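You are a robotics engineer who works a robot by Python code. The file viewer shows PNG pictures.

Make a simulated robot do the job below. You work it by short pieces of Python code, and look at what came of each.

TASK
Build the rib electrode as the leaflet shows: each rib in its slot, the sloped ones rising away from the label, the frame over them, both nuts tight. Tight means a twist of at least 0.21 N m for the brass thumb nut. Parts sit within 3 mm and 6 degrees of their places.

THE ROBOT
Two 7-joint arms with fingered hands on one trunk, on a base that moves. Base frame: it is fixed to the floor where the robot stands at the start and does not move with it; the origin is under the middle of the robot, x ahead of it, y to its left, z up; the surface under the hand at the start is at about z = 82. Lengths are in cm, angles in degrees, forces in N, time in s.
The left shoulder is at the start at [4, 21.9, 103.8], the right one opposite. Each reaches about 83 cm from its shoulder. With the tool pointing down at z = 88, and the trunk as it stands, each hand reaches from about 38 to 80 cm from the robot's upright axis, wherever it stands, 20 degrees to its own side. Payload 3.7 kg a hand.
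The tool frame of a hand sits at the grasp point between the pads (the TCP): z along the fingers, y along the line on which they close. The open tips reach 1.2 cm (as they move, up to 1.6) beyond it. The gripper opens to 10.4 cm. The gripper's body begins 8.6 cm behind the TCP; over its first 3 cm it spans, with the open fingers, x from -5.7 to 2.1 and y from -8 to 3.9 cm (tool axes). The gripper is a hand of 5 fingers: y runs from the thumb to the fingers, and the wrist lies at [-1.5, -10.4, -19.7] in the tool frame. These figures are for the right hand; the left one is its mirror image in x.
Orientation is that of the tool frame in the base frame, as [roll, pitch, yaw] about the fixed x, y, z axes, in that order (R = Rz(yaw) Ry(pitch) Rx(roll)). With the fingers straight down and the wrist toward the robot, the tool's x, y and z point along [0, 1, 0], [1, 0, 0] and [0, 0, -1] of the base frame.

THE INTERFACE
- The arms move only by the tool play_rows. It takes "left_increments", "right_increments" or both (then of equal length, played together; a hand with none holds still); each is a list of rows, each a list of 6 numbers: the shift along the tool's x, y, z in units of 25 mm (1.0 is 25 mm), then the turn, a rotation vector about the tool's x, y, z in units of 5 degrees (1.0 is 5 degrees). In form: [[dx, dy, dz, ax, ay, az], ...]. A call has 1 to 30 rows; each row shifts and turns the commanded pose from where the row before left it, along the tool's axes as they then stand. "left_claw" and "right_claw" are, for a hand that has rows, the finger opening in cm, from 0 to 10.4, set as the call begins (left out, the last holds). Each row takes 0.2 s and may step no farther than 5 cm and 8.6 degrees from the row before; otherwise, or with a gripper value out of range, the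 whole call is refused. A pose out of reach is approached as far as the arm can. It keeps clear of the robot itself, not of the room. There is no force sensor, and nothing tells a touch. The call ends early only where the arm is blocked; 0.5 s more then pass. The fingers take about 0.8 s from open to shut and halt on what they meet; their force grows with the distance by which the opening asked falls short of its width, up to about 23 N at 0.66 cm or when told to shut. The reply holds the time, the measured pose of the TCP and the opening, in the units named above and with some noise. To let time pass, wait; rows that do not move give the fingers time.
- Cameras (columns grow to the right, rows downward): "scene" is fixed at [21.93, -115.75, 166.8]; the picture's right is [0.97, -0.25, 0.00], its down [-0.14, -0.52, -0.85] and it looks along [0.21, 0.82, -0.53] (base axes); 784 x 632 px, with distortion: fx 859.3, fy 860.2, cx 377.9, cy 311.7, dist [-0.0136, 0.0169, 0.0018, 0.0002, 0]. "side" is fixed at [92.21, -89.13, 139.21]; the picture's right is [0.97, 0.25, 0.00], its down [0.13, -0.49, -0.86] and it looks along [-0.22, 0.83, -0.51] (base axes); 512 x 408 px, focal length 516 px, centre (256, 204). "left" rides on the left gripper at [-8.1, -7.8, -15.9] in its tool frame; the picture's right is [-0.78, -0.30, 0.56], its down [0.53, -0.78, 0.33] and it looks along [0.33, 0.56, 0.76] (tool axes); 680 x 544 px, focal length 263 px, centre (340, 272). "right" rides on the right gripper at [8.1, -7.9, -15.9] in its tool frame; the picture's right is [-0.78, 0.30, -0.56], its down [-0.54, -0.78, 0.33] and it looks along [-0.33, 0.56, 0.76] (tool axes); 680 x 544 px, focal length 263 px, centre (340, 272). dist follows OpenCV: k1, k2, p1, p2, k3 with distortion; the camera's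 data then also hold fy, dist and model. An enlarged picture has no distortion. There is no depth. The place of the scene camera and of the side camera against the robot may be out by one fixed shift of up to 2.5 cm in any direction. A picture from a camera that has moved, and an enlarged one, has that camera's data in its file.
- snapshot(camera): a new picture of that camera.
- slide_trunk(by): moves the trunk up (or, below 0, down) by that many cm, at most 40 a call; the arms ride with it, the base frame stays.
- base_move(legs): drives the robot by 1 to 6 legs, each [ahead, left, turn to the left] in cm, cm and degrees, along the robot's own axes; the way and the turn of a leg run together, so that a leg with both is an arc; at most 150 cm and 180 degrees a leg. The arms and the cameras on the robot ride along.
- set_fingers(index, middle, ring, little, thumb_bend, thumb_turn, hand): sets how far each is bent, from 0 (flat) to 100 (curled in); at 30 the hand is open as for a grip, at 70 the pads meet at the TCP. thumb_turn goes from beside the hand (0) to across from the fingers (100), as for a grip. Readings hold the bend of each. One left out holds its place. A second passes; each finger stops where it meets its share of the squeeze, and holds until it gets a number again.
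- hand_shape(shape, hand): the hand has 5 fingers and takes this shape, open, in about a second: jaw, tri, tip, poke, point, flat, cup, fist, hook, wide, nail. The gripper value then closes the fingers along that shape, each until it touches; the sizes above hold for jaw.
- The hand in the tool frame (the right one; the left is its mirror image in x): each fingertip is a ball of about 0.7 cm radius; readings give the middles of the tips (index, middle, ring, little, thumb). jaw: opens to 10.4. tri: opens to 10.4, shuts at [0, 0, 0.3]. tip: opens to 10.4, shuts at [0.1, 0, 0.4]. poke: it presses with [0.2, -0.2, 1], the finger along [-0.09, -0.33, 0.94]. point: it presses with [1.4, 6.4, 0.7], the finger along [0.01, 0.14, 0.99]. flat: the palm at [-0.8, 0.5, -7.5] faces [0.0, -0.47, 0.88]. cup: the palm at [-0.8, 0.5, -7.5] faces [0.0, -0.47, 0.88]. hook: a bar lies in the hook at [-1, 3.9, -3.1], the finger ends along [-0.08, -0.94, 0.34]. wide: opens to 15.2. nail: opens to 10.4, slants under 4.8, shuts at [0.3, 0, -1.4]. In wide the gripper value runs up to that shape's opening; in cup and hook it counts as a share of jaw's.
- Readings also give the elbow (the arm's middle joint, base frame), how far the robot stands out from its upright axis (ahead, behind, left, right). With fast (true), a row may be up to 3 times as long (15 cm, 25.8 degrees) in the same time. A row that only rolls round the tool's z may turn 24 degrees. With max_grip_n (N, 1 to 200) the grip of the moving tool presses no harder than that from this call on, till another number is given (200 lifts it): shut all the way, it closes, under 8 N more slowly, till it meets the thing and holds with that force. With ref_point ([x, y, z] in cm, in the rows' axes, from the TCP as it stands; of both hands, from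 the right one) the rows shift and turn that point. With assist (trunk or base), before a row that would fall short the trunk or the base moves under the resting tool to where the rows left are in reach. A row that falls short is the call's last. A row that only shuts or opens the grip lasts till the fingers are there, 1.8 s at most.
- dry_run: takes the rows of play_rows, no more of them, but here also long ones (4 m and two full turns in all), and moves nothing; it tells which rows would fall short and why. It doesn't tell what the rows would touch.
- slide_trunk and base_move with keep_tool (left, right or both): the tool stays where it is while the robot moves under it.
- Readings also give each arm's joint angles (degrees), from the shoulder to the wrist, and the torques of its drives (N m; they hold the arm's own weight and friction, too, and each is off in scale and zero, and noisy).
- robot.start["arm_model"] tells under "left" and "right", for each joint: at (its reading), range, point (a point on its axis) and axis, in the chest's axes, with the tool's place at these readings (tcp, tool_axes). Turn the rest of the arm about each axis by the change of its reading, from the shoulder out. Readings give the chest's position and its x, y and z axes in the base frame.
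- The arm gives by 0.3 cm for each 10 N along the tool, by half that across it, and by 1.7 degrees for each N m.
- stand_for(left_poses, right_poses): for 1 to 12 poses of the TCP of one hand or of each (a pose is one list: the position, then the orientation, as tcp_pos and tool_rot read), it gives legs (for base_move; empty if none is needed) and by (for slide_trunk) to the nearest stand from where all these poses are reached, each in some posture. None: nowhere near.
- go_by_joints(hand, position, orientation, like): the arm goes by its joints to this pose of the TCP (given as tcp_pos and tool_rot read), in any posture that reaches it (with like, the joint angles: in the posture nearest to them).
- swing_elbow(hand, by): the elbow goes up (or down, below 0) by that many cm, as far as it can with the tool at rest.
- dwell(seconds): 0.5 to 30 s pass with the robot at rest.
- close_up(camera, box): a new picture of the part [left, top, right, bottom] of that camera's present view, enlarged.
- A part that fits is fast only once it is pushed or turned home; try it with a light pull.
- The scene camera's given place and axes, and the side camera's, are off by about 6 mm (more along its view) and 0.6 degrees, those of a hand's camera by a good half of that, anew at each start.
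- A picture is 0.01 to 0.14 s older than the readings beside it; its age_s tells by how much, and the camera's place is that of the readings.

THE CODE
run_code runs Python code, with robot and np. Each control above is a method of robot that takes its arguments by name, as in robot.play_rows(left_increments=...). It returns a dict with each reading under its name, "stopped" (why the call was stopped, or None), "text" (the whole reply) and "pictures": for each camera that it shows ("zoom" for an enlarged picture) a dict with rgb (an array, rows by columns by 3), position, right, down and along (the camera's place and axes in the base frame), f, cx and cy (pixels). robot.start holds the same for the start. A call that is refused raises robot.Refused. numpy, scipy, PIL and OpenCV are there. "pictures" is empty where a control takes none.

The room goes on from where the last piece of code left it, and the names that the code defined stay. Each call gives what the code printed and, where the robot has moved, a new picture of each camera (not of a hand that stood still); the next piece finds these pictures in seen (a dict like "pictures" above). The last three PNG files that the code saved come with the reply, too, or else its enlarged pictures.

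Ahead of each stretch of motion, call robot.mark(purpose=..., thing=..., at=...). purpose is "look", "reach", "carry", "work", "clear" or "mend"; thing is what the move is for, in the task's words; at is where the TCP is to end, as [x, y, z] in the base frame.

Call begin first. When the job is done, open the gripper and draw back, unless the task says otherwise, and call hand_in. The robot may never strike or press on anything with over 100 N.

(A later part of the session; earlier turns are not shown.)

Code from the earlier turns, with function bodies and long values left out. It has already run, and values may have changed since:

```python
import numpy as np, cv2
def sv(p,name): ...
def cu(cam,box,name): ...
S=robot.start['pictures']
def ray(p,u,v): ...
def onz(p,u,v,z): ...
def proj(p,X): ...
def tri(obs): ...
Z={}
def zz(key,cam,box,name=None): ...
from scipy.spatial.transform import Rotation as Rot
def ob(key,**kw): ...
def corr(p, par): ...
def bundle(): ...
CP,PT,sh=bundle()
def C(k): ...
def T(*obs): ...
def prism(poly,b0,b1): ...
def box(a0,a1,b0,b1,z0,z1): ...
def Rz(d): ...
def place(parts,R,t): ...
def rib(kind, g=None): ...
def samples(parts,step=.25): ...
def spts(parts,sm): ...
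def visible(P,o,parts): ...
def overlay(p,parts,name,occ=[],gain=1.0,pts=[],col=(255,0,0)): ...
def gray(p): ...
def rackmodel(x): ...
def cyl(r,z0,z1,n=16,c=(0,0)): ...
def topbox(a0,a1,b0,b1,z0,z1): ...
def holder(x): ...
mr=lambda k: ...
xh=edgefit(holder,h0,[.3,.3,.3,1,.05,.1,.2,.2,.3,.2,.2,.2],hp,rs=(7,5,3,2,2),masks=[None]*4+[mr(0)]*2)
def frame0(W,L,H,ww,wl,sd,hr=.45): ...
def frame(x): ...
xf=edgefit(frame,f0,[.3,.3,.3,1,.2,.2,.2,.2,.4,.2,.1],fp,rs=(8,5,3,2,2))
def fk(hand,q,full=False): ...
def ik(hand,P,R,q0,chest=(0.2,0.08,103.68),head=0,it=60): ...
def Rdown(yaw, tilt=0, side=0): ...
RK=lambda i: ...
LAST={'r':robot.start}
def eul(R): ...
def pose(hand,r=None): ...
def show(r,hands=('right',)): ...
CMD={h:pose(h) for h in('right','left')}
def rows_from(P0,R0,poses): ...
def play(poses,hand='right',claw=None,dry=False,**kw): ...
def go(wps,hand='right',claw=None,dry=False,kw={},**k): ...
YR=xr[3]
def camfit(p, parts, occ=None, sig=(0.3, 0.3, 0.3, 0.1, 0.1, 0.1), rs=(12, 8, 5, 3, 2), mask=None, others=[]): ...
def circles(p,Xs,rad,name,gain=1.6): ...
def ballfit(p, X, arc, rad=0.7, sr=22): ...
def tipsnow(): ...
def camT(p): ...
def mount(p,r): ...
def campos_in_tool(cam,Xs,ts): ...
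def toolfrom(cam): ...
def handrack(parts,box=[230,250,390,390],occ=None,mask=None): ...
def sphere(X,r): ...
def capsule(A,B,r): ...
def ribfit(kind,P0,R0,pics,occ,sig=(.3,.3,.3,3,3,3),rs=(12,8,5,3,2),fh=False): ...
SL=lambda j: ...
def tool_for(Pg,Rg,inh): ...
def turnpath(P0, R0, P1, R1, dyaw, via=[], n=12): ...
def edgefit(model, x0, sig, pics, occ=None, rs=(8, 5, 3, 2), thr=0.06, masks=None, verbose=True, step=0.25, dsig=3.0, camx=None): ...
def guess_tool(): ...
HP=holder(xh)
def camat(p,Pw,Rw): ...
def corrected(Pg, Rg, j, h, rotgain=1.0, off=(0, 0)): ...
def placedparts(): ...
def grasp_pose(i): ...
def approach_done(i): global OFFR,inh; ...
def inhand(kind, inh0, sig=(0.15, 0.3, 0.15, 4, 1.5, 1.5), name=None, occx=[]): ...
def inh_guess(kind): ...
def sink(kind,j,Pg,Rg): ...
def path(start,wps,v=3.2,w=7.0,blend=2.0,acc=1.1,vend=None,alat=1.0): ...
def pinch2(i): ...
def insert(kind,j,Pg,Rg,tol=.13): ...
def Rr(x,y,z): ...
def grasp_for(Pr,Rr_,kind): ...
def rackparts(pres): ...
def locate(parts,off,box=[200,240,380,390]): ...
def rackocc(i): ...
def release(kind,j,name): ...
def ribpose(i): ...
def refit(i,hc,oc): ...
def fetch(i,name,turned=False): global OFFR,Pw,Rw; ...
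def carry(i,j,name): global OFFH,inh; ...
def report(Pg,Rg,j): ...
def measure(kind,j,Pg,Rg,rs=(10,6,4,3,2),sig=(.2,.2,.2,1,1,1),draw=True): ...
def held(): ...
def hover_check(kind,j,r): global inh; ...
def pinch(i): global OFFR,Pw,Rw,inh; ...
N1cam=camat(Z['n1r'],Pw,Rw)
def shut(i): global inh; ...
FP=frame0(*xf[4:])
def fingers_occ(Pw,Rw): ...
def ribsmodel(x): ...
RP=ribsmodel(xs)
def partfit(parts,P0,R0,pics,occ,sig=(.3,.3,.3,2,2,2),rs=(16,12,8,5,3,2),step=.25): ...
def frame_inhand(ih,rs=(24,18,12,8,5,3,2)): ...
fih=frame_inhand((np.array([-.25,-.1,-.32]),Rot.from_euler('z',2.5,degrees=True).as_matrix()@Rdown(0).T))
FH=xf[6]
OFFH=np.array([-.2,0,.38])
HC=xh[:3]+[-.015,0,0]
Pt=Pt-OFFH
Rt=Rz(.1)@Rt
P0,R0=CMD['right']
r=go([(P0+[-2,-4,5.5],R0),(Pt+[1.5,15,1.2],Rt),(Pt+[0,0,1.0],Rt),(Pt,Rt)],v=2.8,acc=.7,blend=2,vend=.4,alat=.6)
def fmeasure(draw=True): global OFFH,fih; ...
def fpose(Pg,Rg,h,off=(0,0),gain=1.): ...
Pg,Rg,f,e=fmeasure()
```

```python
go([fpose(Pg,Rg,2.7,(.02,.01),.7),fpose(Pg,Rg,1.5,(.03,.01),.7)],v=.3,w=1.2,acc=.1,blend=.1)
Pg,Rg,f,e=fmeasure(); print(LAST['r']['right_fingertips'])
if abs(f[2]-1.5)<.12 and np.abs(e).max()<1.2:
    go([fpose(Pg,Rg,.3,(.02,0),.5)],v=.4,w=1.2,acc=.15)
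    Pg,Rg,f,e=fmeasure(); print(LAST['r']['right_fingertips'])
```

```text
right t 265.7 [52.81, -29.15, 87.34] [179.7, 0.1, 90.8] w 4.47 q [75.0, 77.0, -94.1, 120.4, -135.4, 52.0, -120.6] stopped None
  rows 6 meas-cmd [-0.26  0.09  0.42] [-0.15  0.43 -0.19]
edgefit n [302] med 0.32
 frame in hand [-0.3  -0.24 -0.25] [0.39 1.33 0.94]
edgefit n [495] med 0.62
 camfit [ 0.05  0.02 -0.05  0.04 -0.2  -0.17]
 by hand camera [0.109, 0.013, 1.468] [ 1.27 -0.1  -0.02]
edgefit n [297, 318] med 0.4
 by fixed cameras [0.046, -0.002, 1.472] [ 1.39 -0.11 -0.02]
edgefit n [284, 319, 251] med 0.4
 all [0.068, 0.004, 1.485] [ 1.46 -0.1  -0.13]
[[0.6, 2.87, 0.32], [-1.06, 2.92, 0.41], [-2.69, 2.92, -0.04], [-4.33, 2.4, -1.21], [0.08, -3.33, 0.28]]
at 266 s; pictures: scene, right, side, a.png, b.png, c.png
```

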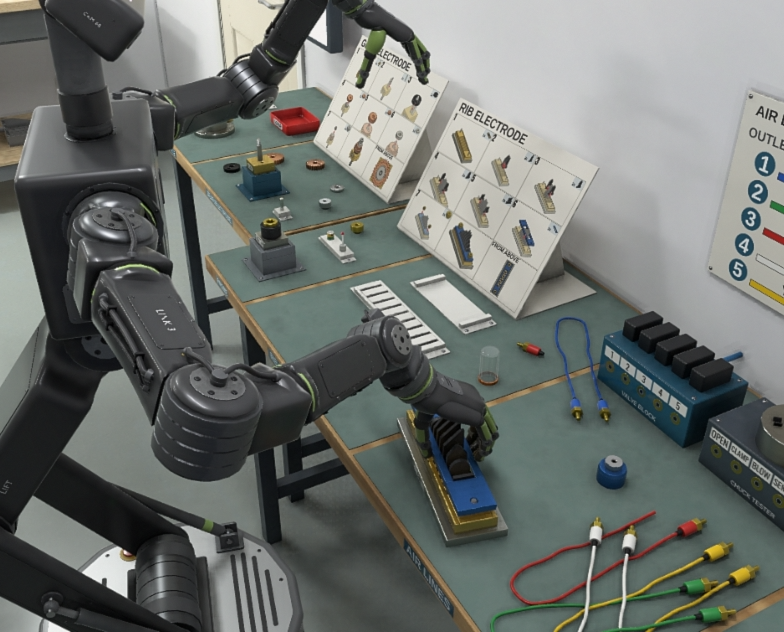

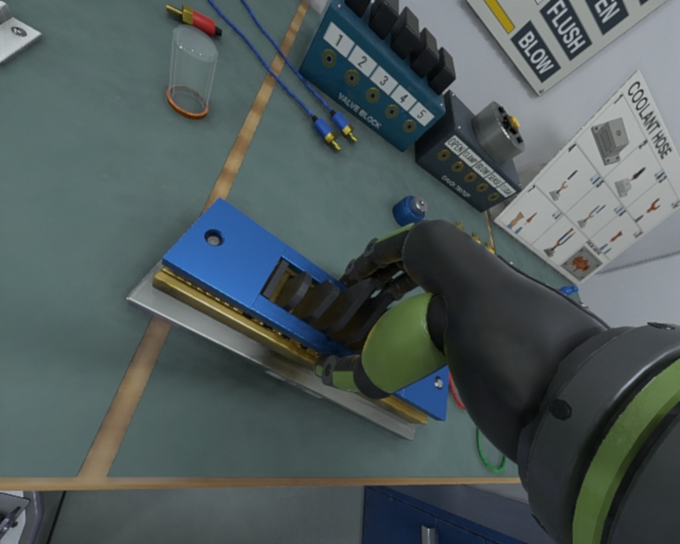

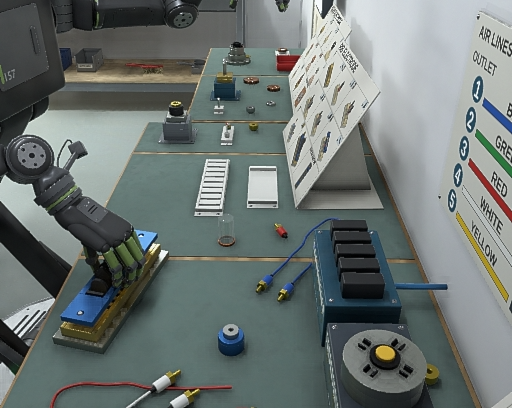

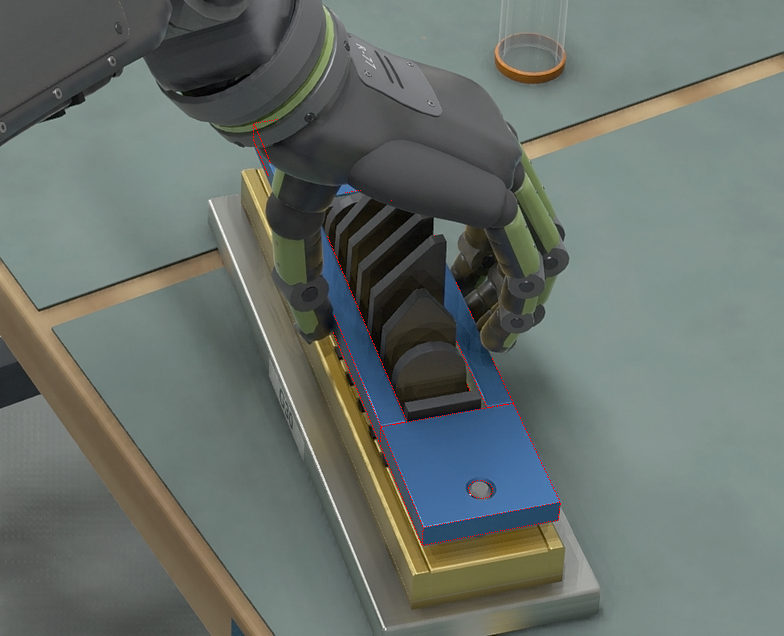

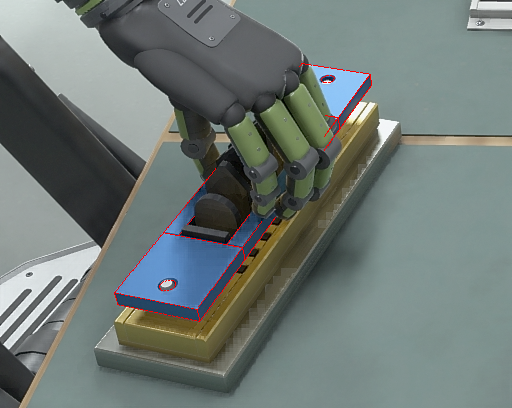

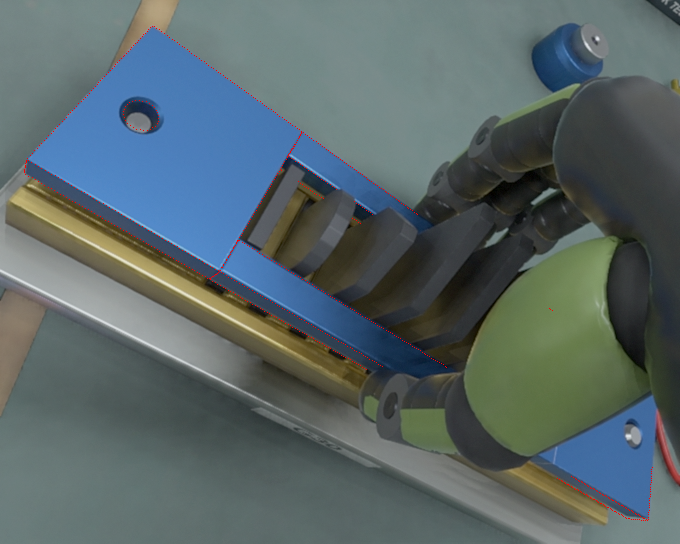

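```python
go([fpose(Pg,Rg,1.35,(.01,0),.7),fpose(Pg,Rg,.3,(.01,0),.8)],v=.35,w=1.2,acc=.12,blend=.1)
Pg,Rg,f,e=fmeasure(); print(LAST['r']['right_fingertips'])
```

```text
right t 267.0 [52.78, -29.16, 86.11] [179.5, 1.1, 90.9] w 4.48 q [73.4, 76.1, -94.6, 120.1, -138.8, 51.9, -118.7] stopped None
  rows 5 meas-cmd [-0.23  0.08  0.39] [ 0.02  0.13 -0.2 ]
edgefit n [282] med 0.25
 frame in hand [-0.28 -0.24 -0.24] [0.06 0.88 1.34]
edgefit n [516] med 0.61
 camfit [-0.05  0.04  0.04  0.01 -0.09  0.05]
 by hand camera [-0.005, 0.047, 0.333] [-0.19 -0.54 -0.09]
edgefit n [274, 307] med 0.45
 by fixed cameras [-0.018, -0.003, 0.294] [-0.11 -0.49 -0.32]
edgefit n [270, 314, 255] med 0.51
 all [-0.015, 0.038, 0.288] [-0.04 -0.51 -0.23]
[[0.6, 2.87, 0.32], [-0.97, 2.84, 0.44], [-2.69, 2.92, -0.04], [-4.33, 2.4, -1.21], [0.08, -3.33, 0.28]]
at 267 s; pictures: scene, right, side, a.png, b.png, c.png
```

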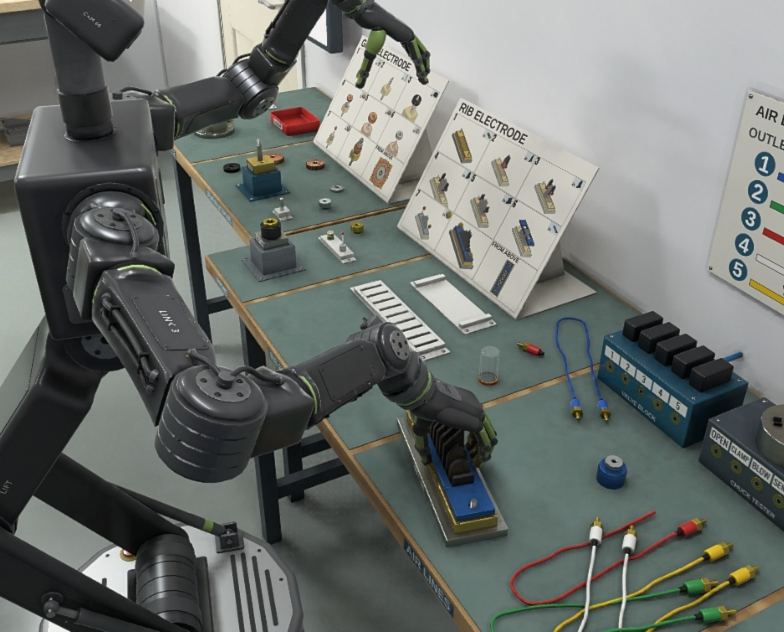

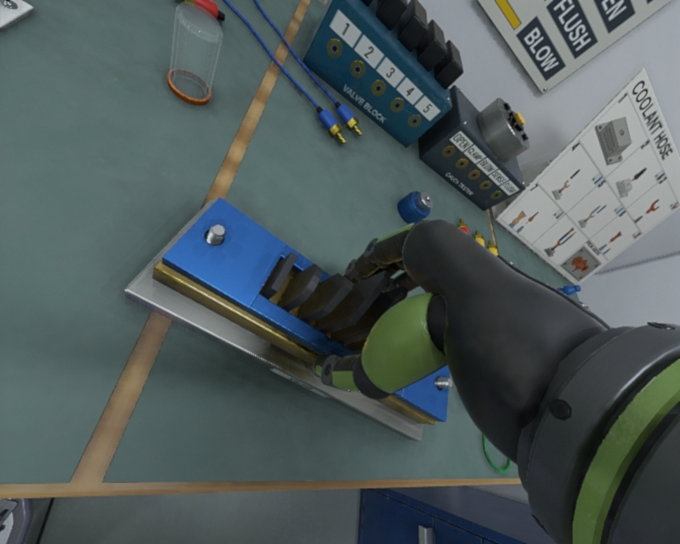

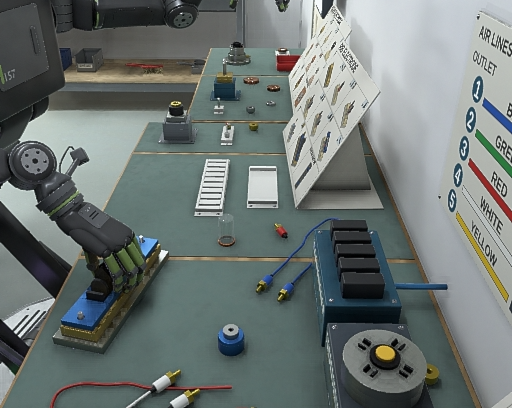

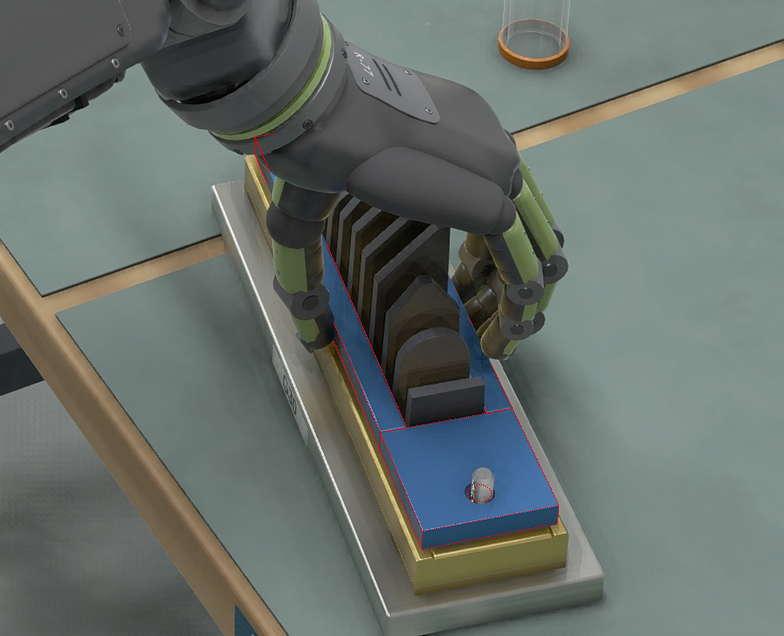

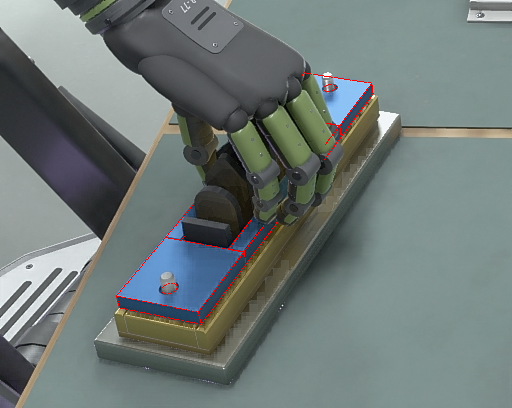

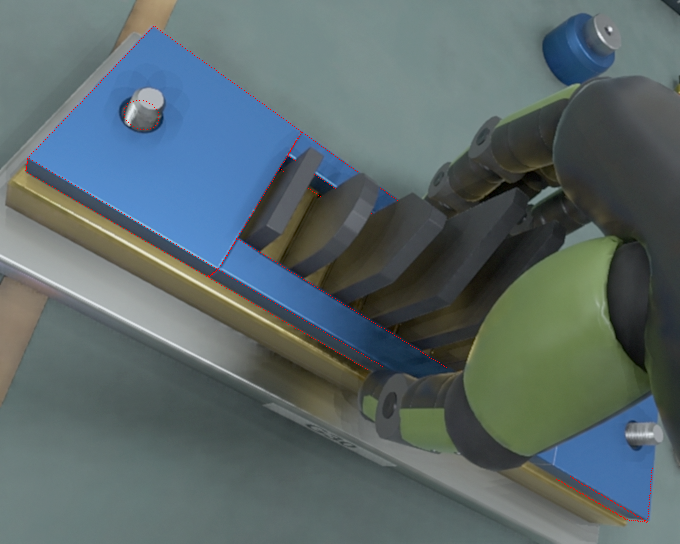

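```python
robot.mark(purpose='clear',thing='blue frame',at=[47,-38,106])
P0,R0=CMD['right']
r=play([(P0+[0,0,-.1],R0)],claw=7.0)
r=go([(P0+[0,0,8.5],R0),(np.array([47.,-38,106]),Rdown(-15))],blend=2.5,acc=.7)
zz('hs','scene',[395,395,525,545],'t.png'); zz('hd','side',[45,225,185,355],'t.png')
Pfr,Rfr=partfit(FP,HC+[0,0,FH],Rz(xh[3]),[C('hs'),C('hd')],RP,rs=(8,5,3,2)); print(Pfr-xh[:3],eul(Rfr))
overlay(C('hs'),place(FP,Rfr,Pfr),'a.png',occ=RP); overlay(C('hd'),place(FP,Rfr,Pfr),'b.png',occ=RP)
```

```text
right t 267.7 [52.77, -29.02, 85.99] [179.6, 1.2, 90.7] w 5.22 q [73.2, 75.9, -94.6, 120.0, -139.0, 51.9, -118.4] stopped None
  rows 1 meas-cmd [-0.24  0.22  0.37] [-0.08  0.23 -0.4 ]
right t 270.8 [46.97, -37.81, 106.42] [-179.9, 0.0, 75.0] w 7.16 q [93.8, 93.1, -72.9, 125.8, -105.2, 81.9, -132.7] stopped None
  rows 13 meas-cmd [-0.03  0.19  0.42] [0.03 0.1  0.  ]
edgefit n [440, 424] med 0.4
[-0.04  0.03  1.08] [ 0.14 -0.05 -0.31]
at 271 s; pictures: scene, right, side, t.png, a.png, b.png
```

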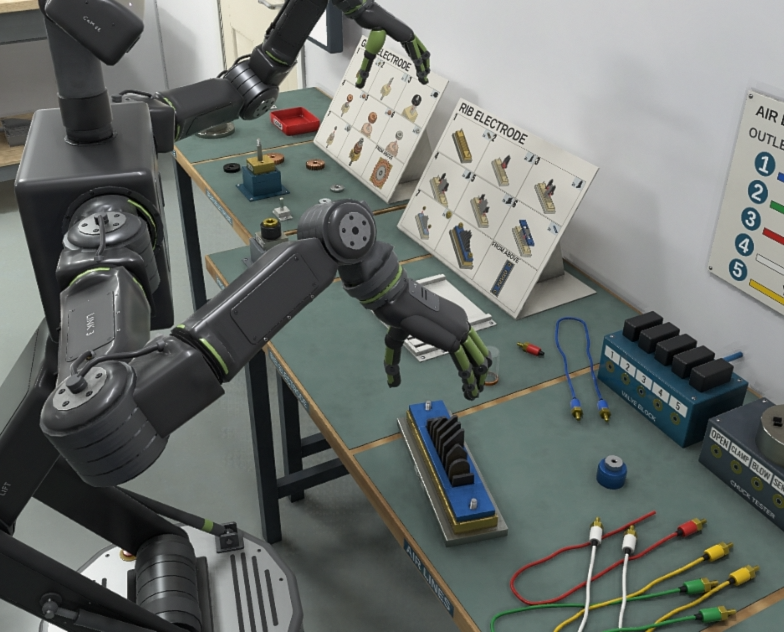

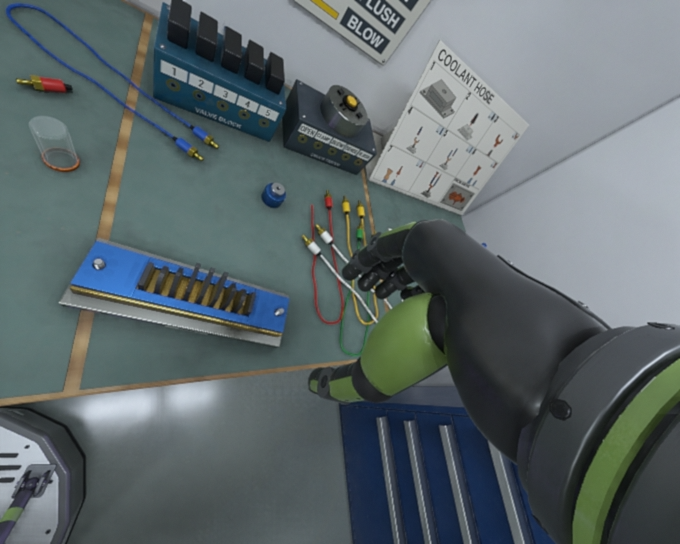

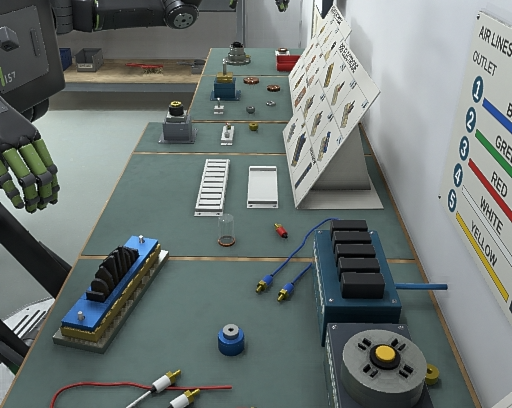

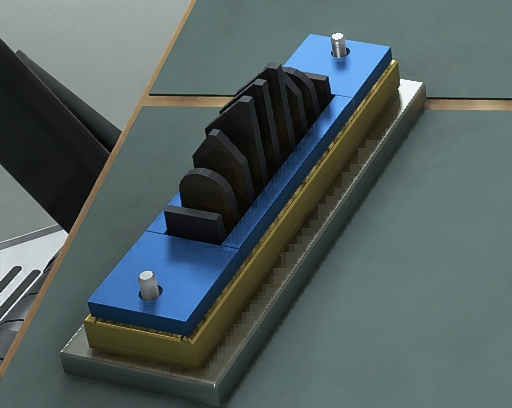

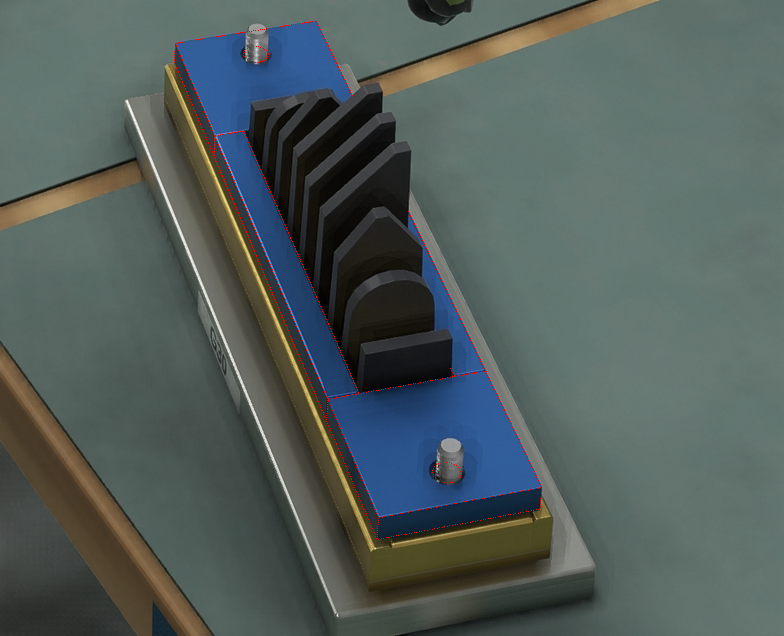

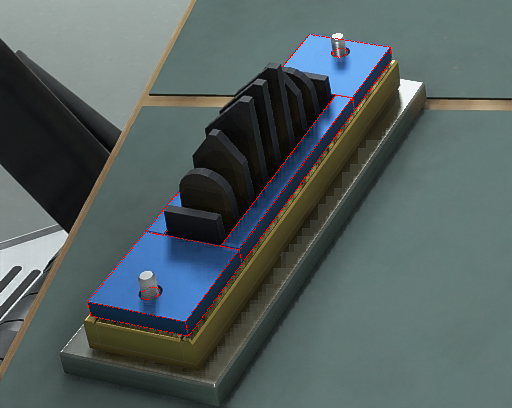

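```python
now=seen['right']; now['cam']='right'; Z['Rnow']=now
B=Rz(YR); uv_=lambda X:B.T@X
zz('g1','scene',[440,490,510,550],'a.png')
zz('g2','right',[325,370,525,544],'b.png')
zz('g3','right',[260,30,420,190],'c.png')
print('cab corner',uv_(T(('Sright',357.5,463),('Rnow',340,404))[0]),T(('Sright',357.5,463),('Rnow',340,404))[1])
for z in (0,10): print([uv_(onz(C('Rnow'),u,v,z)) for u,v in[(340,404),(351,540)]],[uv_(onz(C('Sright'),u,v,z)) for u,v in[(357.5,463),(354,540)]])
print(LAST['r']['stands out'],LAST['r']['right_elbow'])
```

```text
cab corner [  15.14 -119.58   -5.34] [0.9, 0.9]
[array([  15.06, -115.95,    0.  ]), array([ -37.63, -114.45,    0.  ])] [array([  16.96, -115.62,    0.  ]), array([ -11.11, -116.26,    0.  ])]
[array([  16.56, -109.48,   10.  ]), array([ -31.82, -108.09,   10.  ])] [array([  18.71, -107.9 ,   10.  ]), array([  -7.12, -108.49,   10.  ])]
[60.2, 34.1, 50.8, 60.3] [11.99, -50.58, 117.14]
at 271 s; pictures: a.png, b.png, c.png
```

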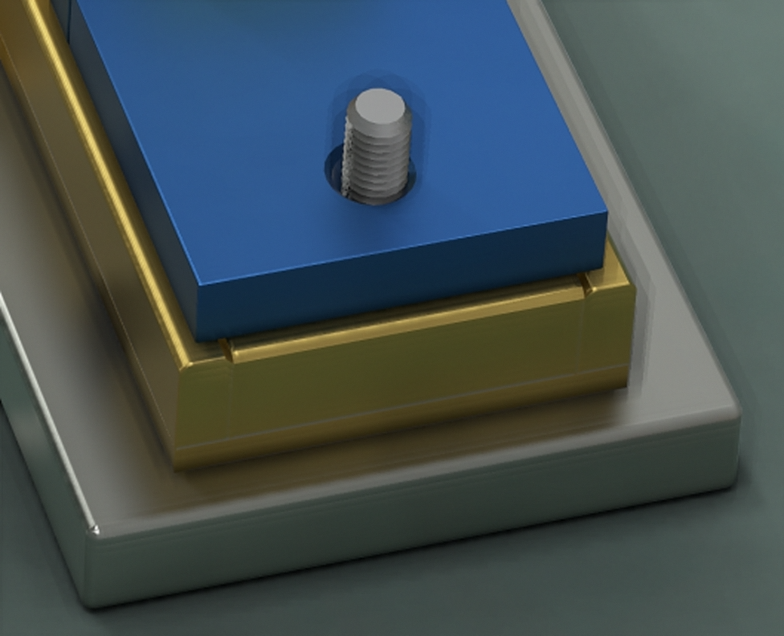

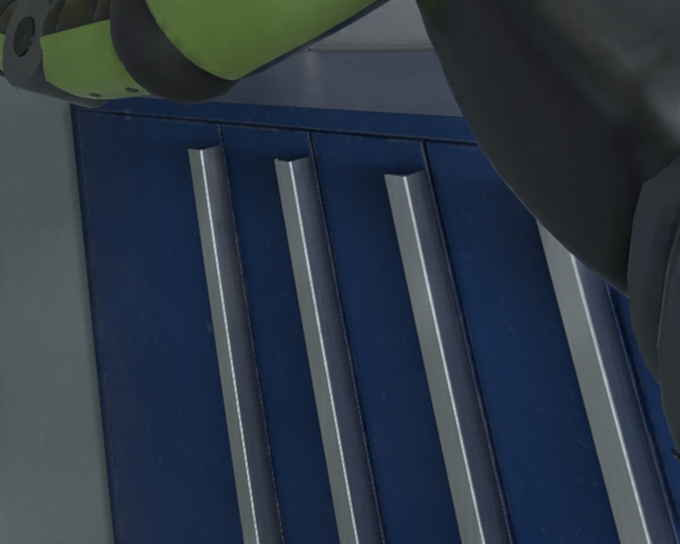

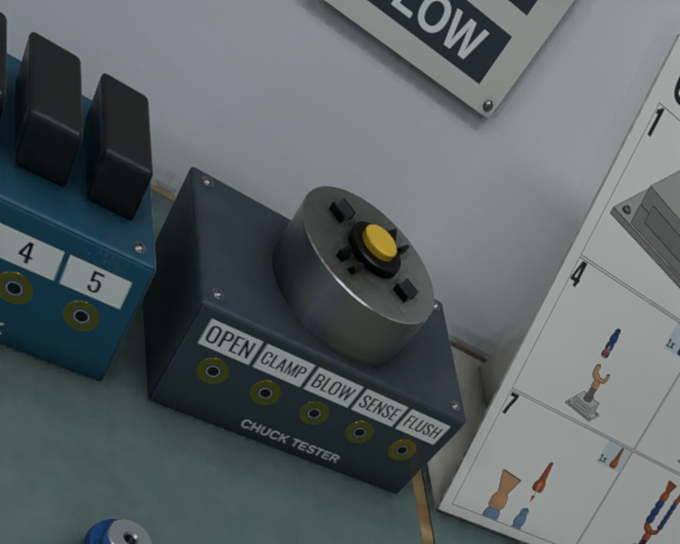

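```python
full=dict(Z['Rnow']); c180=camat(full,np.array([52.5,-26.5,90.7]),Rot.from_euler('xyz',[180,-.3,-89.5],degrees=True).as_matrix())
print('machine',[uv_(onz(c180,u,v,0)) for u,v in[(222,87),(415,212)]],'cab',[uv_(onz(c180,u,v,0)) for u,v in[(65,70),(0,120)]])
zz('d2','side',[300,200,512,408],'t.png')
for n,a,b in [('button',(263,298),(381,240)),('cFR',(295,250),(207,182)),('cFL',(164,249),(218,295)),('vNL',(157.5,198),(139,247)),('sol5 top front near',(179,163),(151,180)),('sol5 top back near',(261,164),(145,95))]:
    X,e=T(('d2',*a),('g3',*b)); print(n,uv_(X),e)
print('chuck rim',[uv_(onz(C('d2'),u,v,94.6)) for u,v in[(181,305),(344,322),(258,254),(266,378)]])
print('tester far',uv_(onz(C('g3'),456,405,90.04)),uv_(onz(C('g3'),437,306,90.04)),'leaflet',uv_(onz(C('g3'),440,510,82.4)))
print('nut2',uv_(onz(C('n2'),209,220,83.93)),onz(C('n2'),209,220,83.93))
print('tester back edge',[uv_(onz(C('d2'),u,v,89.95)) for u,v in[(303,243),(358,405)]],'valve back',[uv_(onz(C('d2'),u,v,90.45)) for u,v in[(294,208),(244,60)]])
print('bench back',[uv_(onz(C('d2'),u,v,82.15)) for u,v in[(385,245),(448,400)]])
print('pipe',T(('d2',384,171),('s_valve',667,144))[0]@B)
print('sign',uv_(T(('Sscene',711,268),('Sside',447,196))[0]))
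qL=LAST['r']['left_joint angles']
STUD={'F':xh[:3]+Rz(xh[3])@[0,10.36,0],'N':xh[:3]+Rz(xh[3])@[0,-10.36,0]}; print(STUD,[uv_(s) for s in STUD.values()])
def yawrange(P,ch,hd,q0,y0,hand='left'):
    out=[]
    q,e,ea,el=ik(hand,P,Rdown(y0),q0,chest=ch,head=hd); qs=q
    for sg in(1,-1):
        q=qs; last=None
        for yw in range(0,330,10):
            q,e,ea,el=ik(hand,P,Rdown(y0+sg*yw),q,chest=ch,head=hd,it=25)
            if e>.2 or ea>.7: break
            last=(y0+sg*yw,np.round(q).astype(int).tolist())
        out.append(last)
    return out
for hd,bu,bv in[(-30,-14,-53),(-30,-10,-53),(0,-4,-58),(13.6,0,-58)]:
    ch=B@[bu,bv,117]
    for k in 'FN': print(hd,bu,bv,k,yawrange(STUD[k]+[0,0,2.8],ch,hd,qL,10))
```

```text
machine [array([-92.12, -71.16,   0.  ]), array([-89.62,  72.7 ,   0.  ])] cab [array([ -50.72, -115.64,    0.  ]), array([ -18.67, -116.69,    0.  ])]
button [ 83.28 -65.04  94.61] [0.07, 0.07]
cFR [ 87.86 -56.2   89.97] [0.08, 0.08]
cFL [ 78.73 -56.23  89.99] [0.06, 0.06]
vNL [ 78.81 -51.38  90.45] [0.0, 0.0]
sol5 top front near [ 80.15 -50.92  93.28] [0.1, 0.1]
sol5 top back near [ 86.18 -50.86  93.36] [0.04, 0.04]
chuck rim [array([ 78.34, -65.58,  94.6 ]), array([ 87.72, -66.75,  94.6 ]), array([ 83.76, -61.28,  94.6 ]), array([ 82.35, -70.8 ,  94.6 ])]
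tester far [ 78.73 -73.97  90.04] [ 87.7  -74.04  90.04] leaflet [ 77.39 -78.67  82.4 ]
nut2 [ 92.2  -58.28  83.93] [103.33 -34.94  83.93]
tester back edge [array([ 88.65, -55.39,  89.95]), array([ 88.76, -68.85,  89.95])] valve back [array([ 88.64, -52.32,  90.45]), array([ 88.56, -32.92,  90.45])]
bench back [array([ 98.3 , -47.36,  82.15]), array([ 98.1 , -62.26,  82.15])]
pipe [ 98.83 -42.85  86.14]
sign [100.   -32.16  96.85]
{'F': array([ 52.65, -19.23,  85.27]), 'N': array([ 52.55, -39.95,  85.27])} [array([ 46.65, -31.09,  85.27]), array([ 41.66, -51.2 ,  85.27])]
-30 -14 -53 F [(140, [85, 81, -102, 82, 86, -110, 171]), (-310, [-4, 116, -39, 118, -128, 56, -52])]
-30 -14 -53 N [(90, [95, 58, -115, 103, 79, -106, 165]), (-230, [94, 55, -114, 86, 100, -106, -170])]
-30 -10 -53 F [(130, [50, 87, -66, 98, 80, -112, 171]), (-310, [2, 117, -47, 126, -133, 59, -47])]
-30 -10 -53 N [(80, [94, 60, -114, 115, 74, -107, 166]), (-240, [96, 56, -116, 99, 98, -105, -168])]
0 -4 -58 F [(130, [97, 48, -119, 89, 89, -103, 169]), (-190, [91, 48, -111, 72, 106, -107, -167])]
0 -4 -58 N [(90, [100, 22, -120, 102, 86, -99, 169]), (-230, [94, 21, -114, 86, 104, -104, -168])]
13.6 0 -58 F [(130, [99, 30, -122, 86, 93, -100, 169]), (-190, [91, 30, -111, 69, 107, -107, -167])]
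13.6 0 -58 N [(90, [101, 4, -120, 98, 89, -96, 167]), (-230, [94, 4, -113, 81, 104, -105, -170])]
at 271 s; pictures: t.png
```

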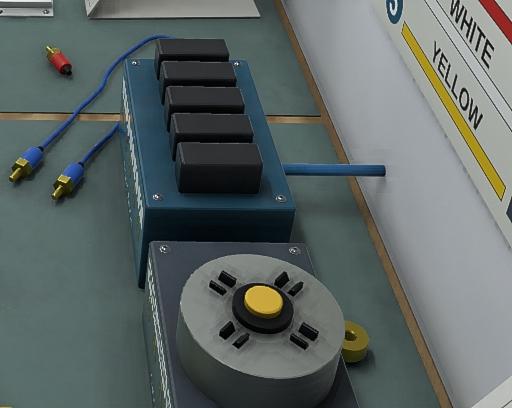

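```python
def mountL(p,r):
    P,R=pose('left',r); c,Rc=camT(p); return R.T@(c-P),R.T@Rc
pl=robot.snapshot(camera='left')['pictures']['left']
ms=[mountL(S['left'],robot.start),mountL(pl,LAST['r'])]; print([m[0] for m in ms])
MrL=Rot.from_matrix([m[1] for m in ms]).mean().as_matrix()@Rot.from_rotvec(np.radians(CP['left'][3:])).as_matrix(); MpL=np.array([-8.1,-7.85,-15.9])
def camatL(p,Pw,Rw):
    q=dict(p); q['position']=Pw+Rw@MpL; q['right'],q['down'],q['along']=(Rw@MrL).T; return q
def toolfromL(cam):
    c,Rc=camT(cam); Rw=Rc@MrL.T; return c-Rw@MpL,Rw
CMD['left']=(np.array([60.63,34.11,118.48]),Rot.from_euler('xyz',[-179.9,0.03,89.9],degrees=True).as_matrix())
N1=np.array([56.55,46.66,83.93]); print(tri([(N1cam,345,262)]+[(C('n1'),251.5,182.5),(C('n1s'),394,267)]) if 0 else '')
robot.mark(purpose='reach',thing='first brass thumb nut',at=[56.55,46.66,83.7])
r=show(robot.hand_shape(shape='tri',hand='left'),('left',))
r=go([(N1+[0,0,7],Rdown(YR)),(N1+[0,0,3],Rdown(YR))],hand='left',claw=4.6,kw=dict(max_grip_n=14),vend=.5); print(r['left_fingertips'])
zz('hA','left',[270,220,450,400],'a.png'); zz('hd','side',[222,85,292,145],'b.png'); zz('hs','scene',[320,170,410,250],'c.png');
```

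```text
[array([ -8.38,  -7.79, -15.95]), array([ -8.02,  -7.84, -15.96])]

left t 271.7 [60.6, 33.87, 118.53] [-179.9, 0.0, 89.9] w 10.21 q [81.7, 43.6, -31.0, 92.9, 57.7, -112.1, 26.1] stopped None
left t 276.0 [56.44, 46.59, 87.18] [-179.9, 0.1, 103.4] w 4.56 q [29.6, 74.4, -37.1, 103.8, 50.6, -58.2, 44.0] stopped None
  rows 16 meas-cmd [-0.11 -0.07  0.25] [-0.12  0.07 -0.22]
[[-0.82, 3.05, 0.35], [0.89, 3.06, 0.44], [2.44, -0.73, -5.45], [3.58, -0.85, -6.18], [-0.05, -3.11, 0.27]]
at 276 s; pictures: scene, left, side, a.png, b.png, c.png
```

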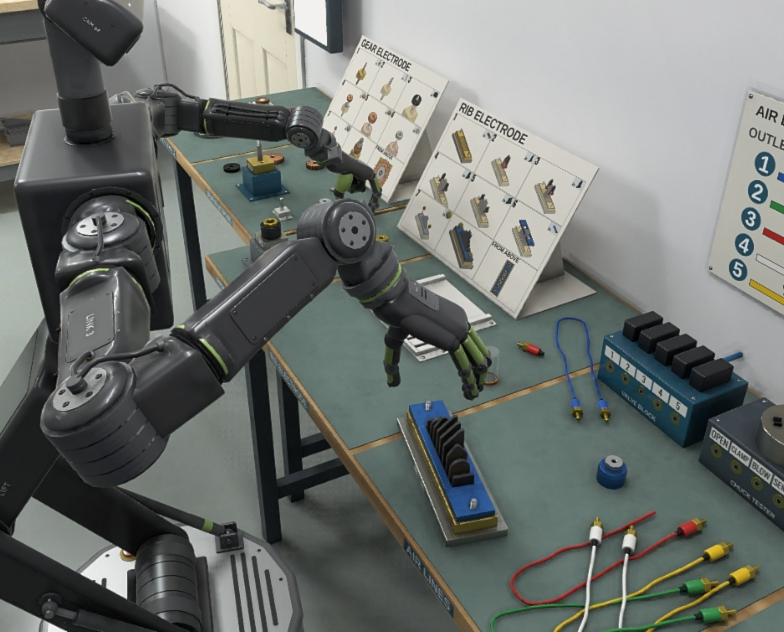

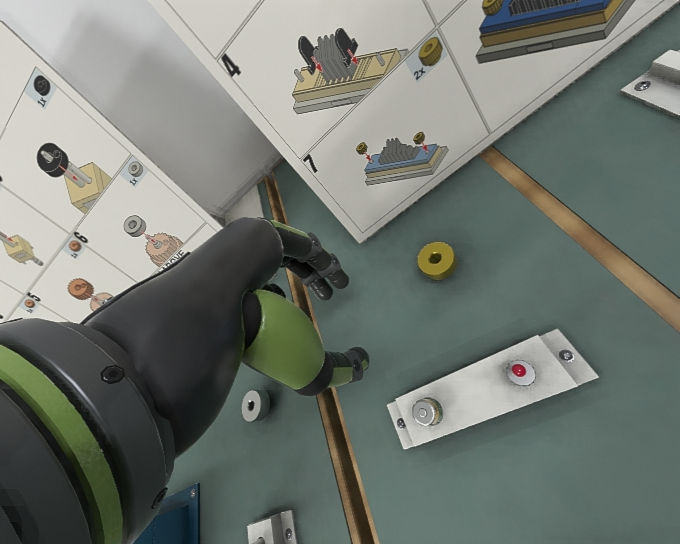

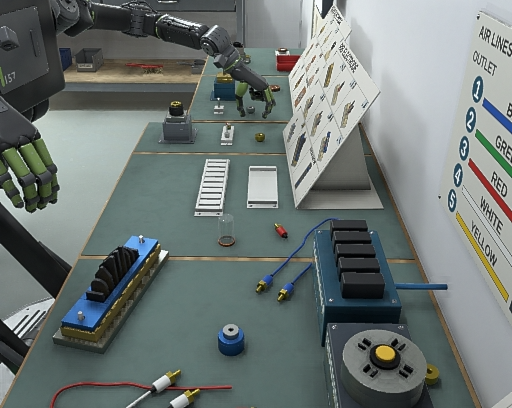

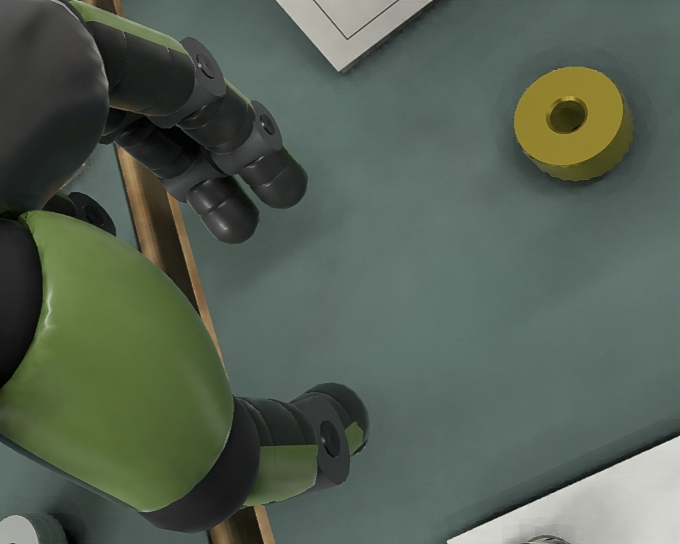

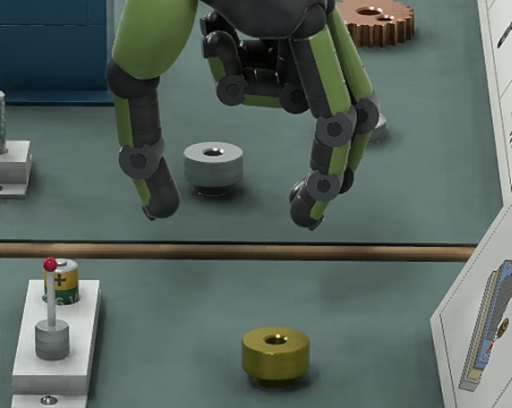

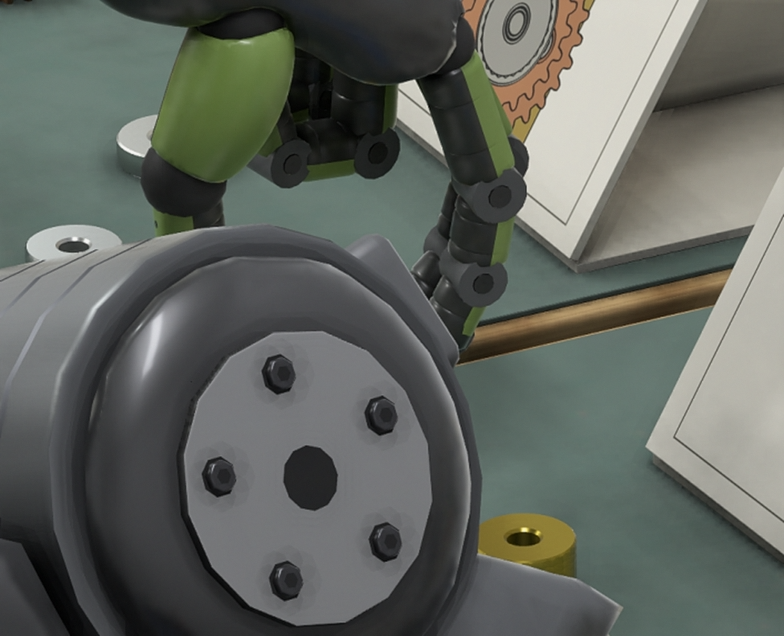

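```python
P,R=pose('left'); hc=camatL(Z['hA'],P,R)
X,e=tri([(C('hd'),276,339.5),(C('hs'),524,537.5)]); print('fixed',X,e)
X2,e=tri([(C('hd'),276,339.5),(C('hs'),524,537.5),(hc,568,116)]); print('all',X2,e, onz(hc,568,116,83.93), onz(C('hA'),568,116,83.93))
zz('hd2','side',[222,85,292,145],'b.png')
tp=np.array(LAST['r']['left_fingertips'])
circles(hc,[P+R@tp[k] for k in(0,1,4)],.7,'a.png'); circles(C('hd2'),[P+R@tp[k] for k in(0,1,4)],.7,'b.png')
```

```text
fixed [60.21 39.63 83.92] [0.0, 0.0]
all [60.2  39.67 83.9 ] [0.0, 0.02, 0.02] [60.16 39.66 83.93] [60.25 39.65 83.93]
at 276 s; pictures: a.png, b.png
```

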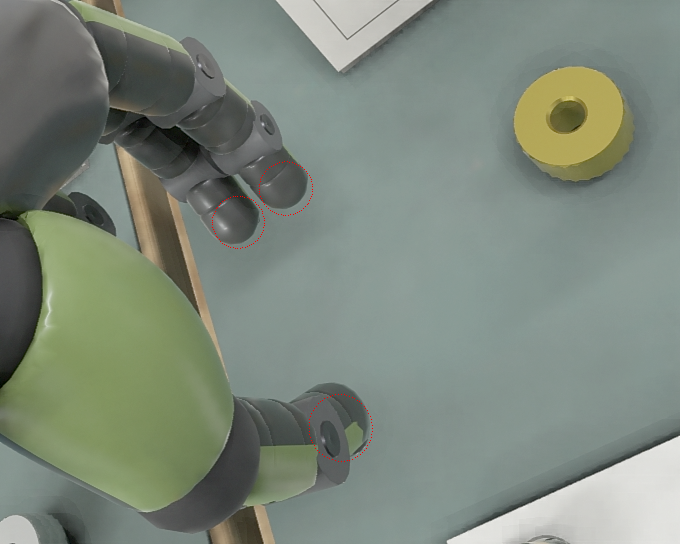

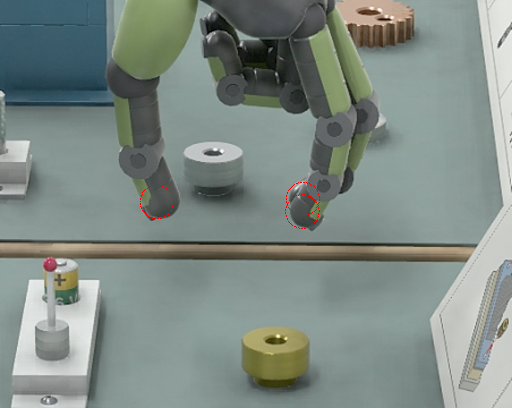

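```python
import inspect
r=robot.snapshot(camera='left')
print(r['text'])
from PIL import Image
Image.fromarray(r['pictures']['left']['rgb']).save('l.png')
r2=robot.snapshot(camera='scene'); Image.fromarray(r2['pictures']['scene']['rgb']).save('sc.png')
r3=robot.snapshot(camera='side'); Image.fromarray(r3['pictures']['side']['rgb']).save('sd.png')
```

```text
taken
at 276 s; pictures: l.png, sc.png, sd.png
```

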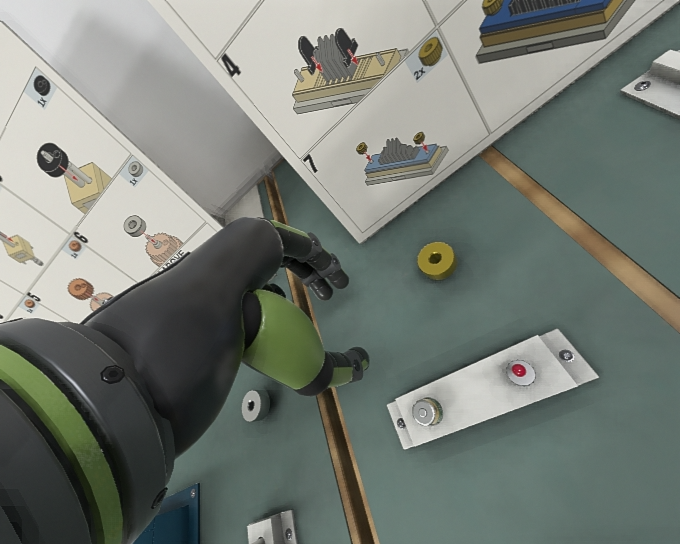

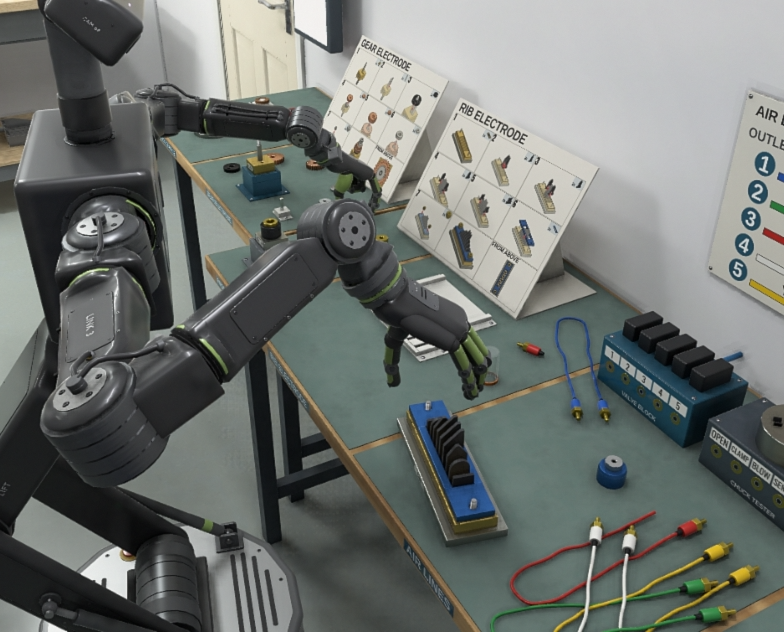

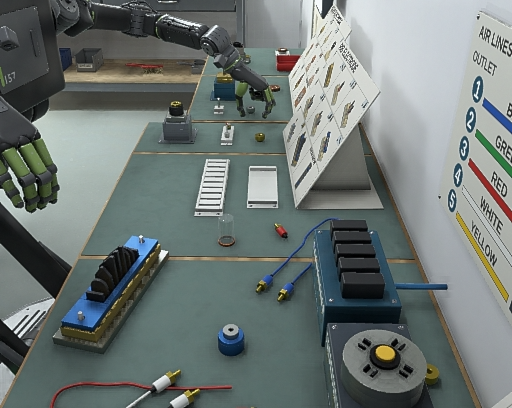

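```python
zz('sdn','side',[235,118,285,158]); 
p=zz('ln','left',[396,228,476,292])
zz('scn','scene',[355,215,415,263])
N1=np.array([60.20,39.66,83.92])
cl=camatL(p,CMD['left'][0]+[-0.1,-0.07,0.25],CMD['left'][1])
print(proj(C('sdn'),N1),proj(cl,N1),proj(C('scn'),N1), p['rgb'].shape)
```

```text
[255.36 172.08] [337.63 257.29] [346.95 298.71] (544, 680, 3)
at 276 s; pictures: sdn.png, ln.png, scn.png
```

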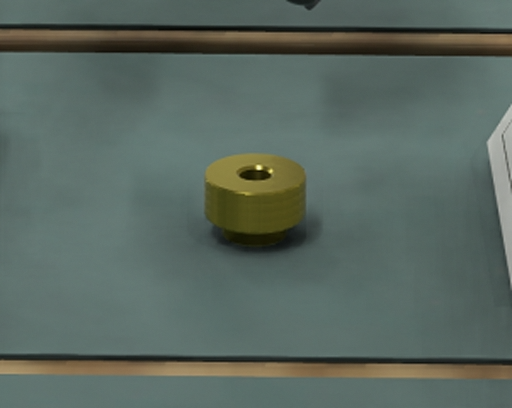

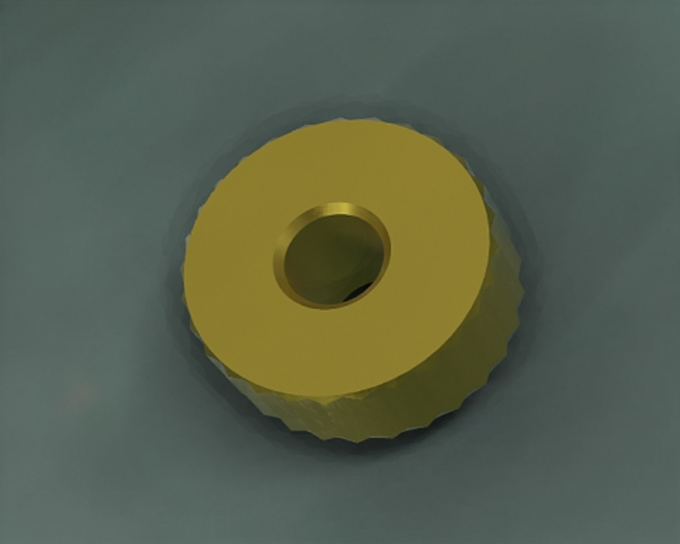

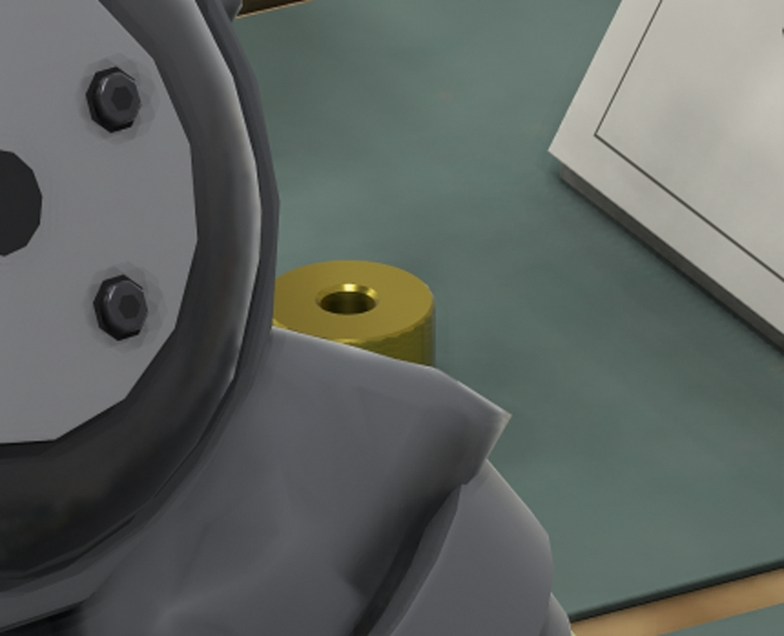

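```python
robot.mark(purpose='reach',thing='first brass thumb nut',at=[60.3,39.7,83.5])
R=Rdown(13.62)
r=go([([60.30,39.73,86.6],R),([60.30,39.73,85.3],R)],hand='left',v=2.5,blend=1.2)
print(r['text'][:1500])
zz('sdn','side',[225,98,295,154]); 
p=zz('ln','left',[290,240,420,400])
```

```text
left t 277.8 [60.21, 39.52, 85.47] [-179.9, 0.0, 103.5] w 4.56 q [36.1, 59.5, -40.3, 101.7, 39.9, -68.3, 47.4] stopped None
  rows 7 meas-cmd [-0.09 -0.21  0.17] [-0.02  0.1  -0.12]
time: 277.8
left_tcp_pos: [60.21, 39.52, 85.47]
left_tool_rot: [-179.9, 0.0, 103.5]
left_grip_width: 4.56
left_shape: tri
left_bend: [52.0, 52.0, 95.0, 96.0, 51.0, 100.0]
left_fingertips: [[-0.82, 3.05, 0.35], [0.89, 3.06, 0.44], [2.44, -0.73, -5.45], [3.58, -0.85, -6.18], [-0.05, -3.11, 0.27]]
left_joint angles: [36.1, 59.5, -40.3, 101.7, 39.9, -68.3, 47.4]
left_joint torques: [9.98, 7.23, 6.62, 2.64, -0.55, 0.57, 0.0]
left_elbow: [23.7, 51.69, 103.65]
right_tcp_pos: [46.96, -37.82, 106.44]
right_tool_rot: [-179.9, 0.1, 75.0]
right_grip_width: 7.16
right_shape: jaw
right_bend: [43.0, 43.0, 43.0, 43.0, 43.0, 99.0]
right_fingertips: [[0.64, 4.25, 0.39], [-1.14, 4.19, 0.39], [-2.68, 4.25, 0.11], [-4.3, 4.48, -1.34], [0.06, -4.35, 0.34]]
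right_joint angles: [95.5, 93.0, -74.5, 125.6, -105.1, 82.1, -132.9]
right_joint torques: [5.85, -0.51, 6.05, -0.61, -0.45, -0.58, 0.01]
right_elbow: [12.22, -51.23, 117.03]
left joints allow a turn about the tool's z of: [140.0, -170.0]
trunk travel left (down, up): [-40.4, 6.7]
robot x, y, heading: [8.27, 2.79, -0.2]
stands out: [58.5, 34.2, 56.3, 60.3]
chest position: [8.09, 3.02, 116.59]
chest axes: [[1.0, 0.0, -0.0009], [0.0, 1.0, 0.0002], [0.0009, -0.0002, 1.0]]
at 278 s; pictures: scene, left, side, sdn.png, ln.png
```

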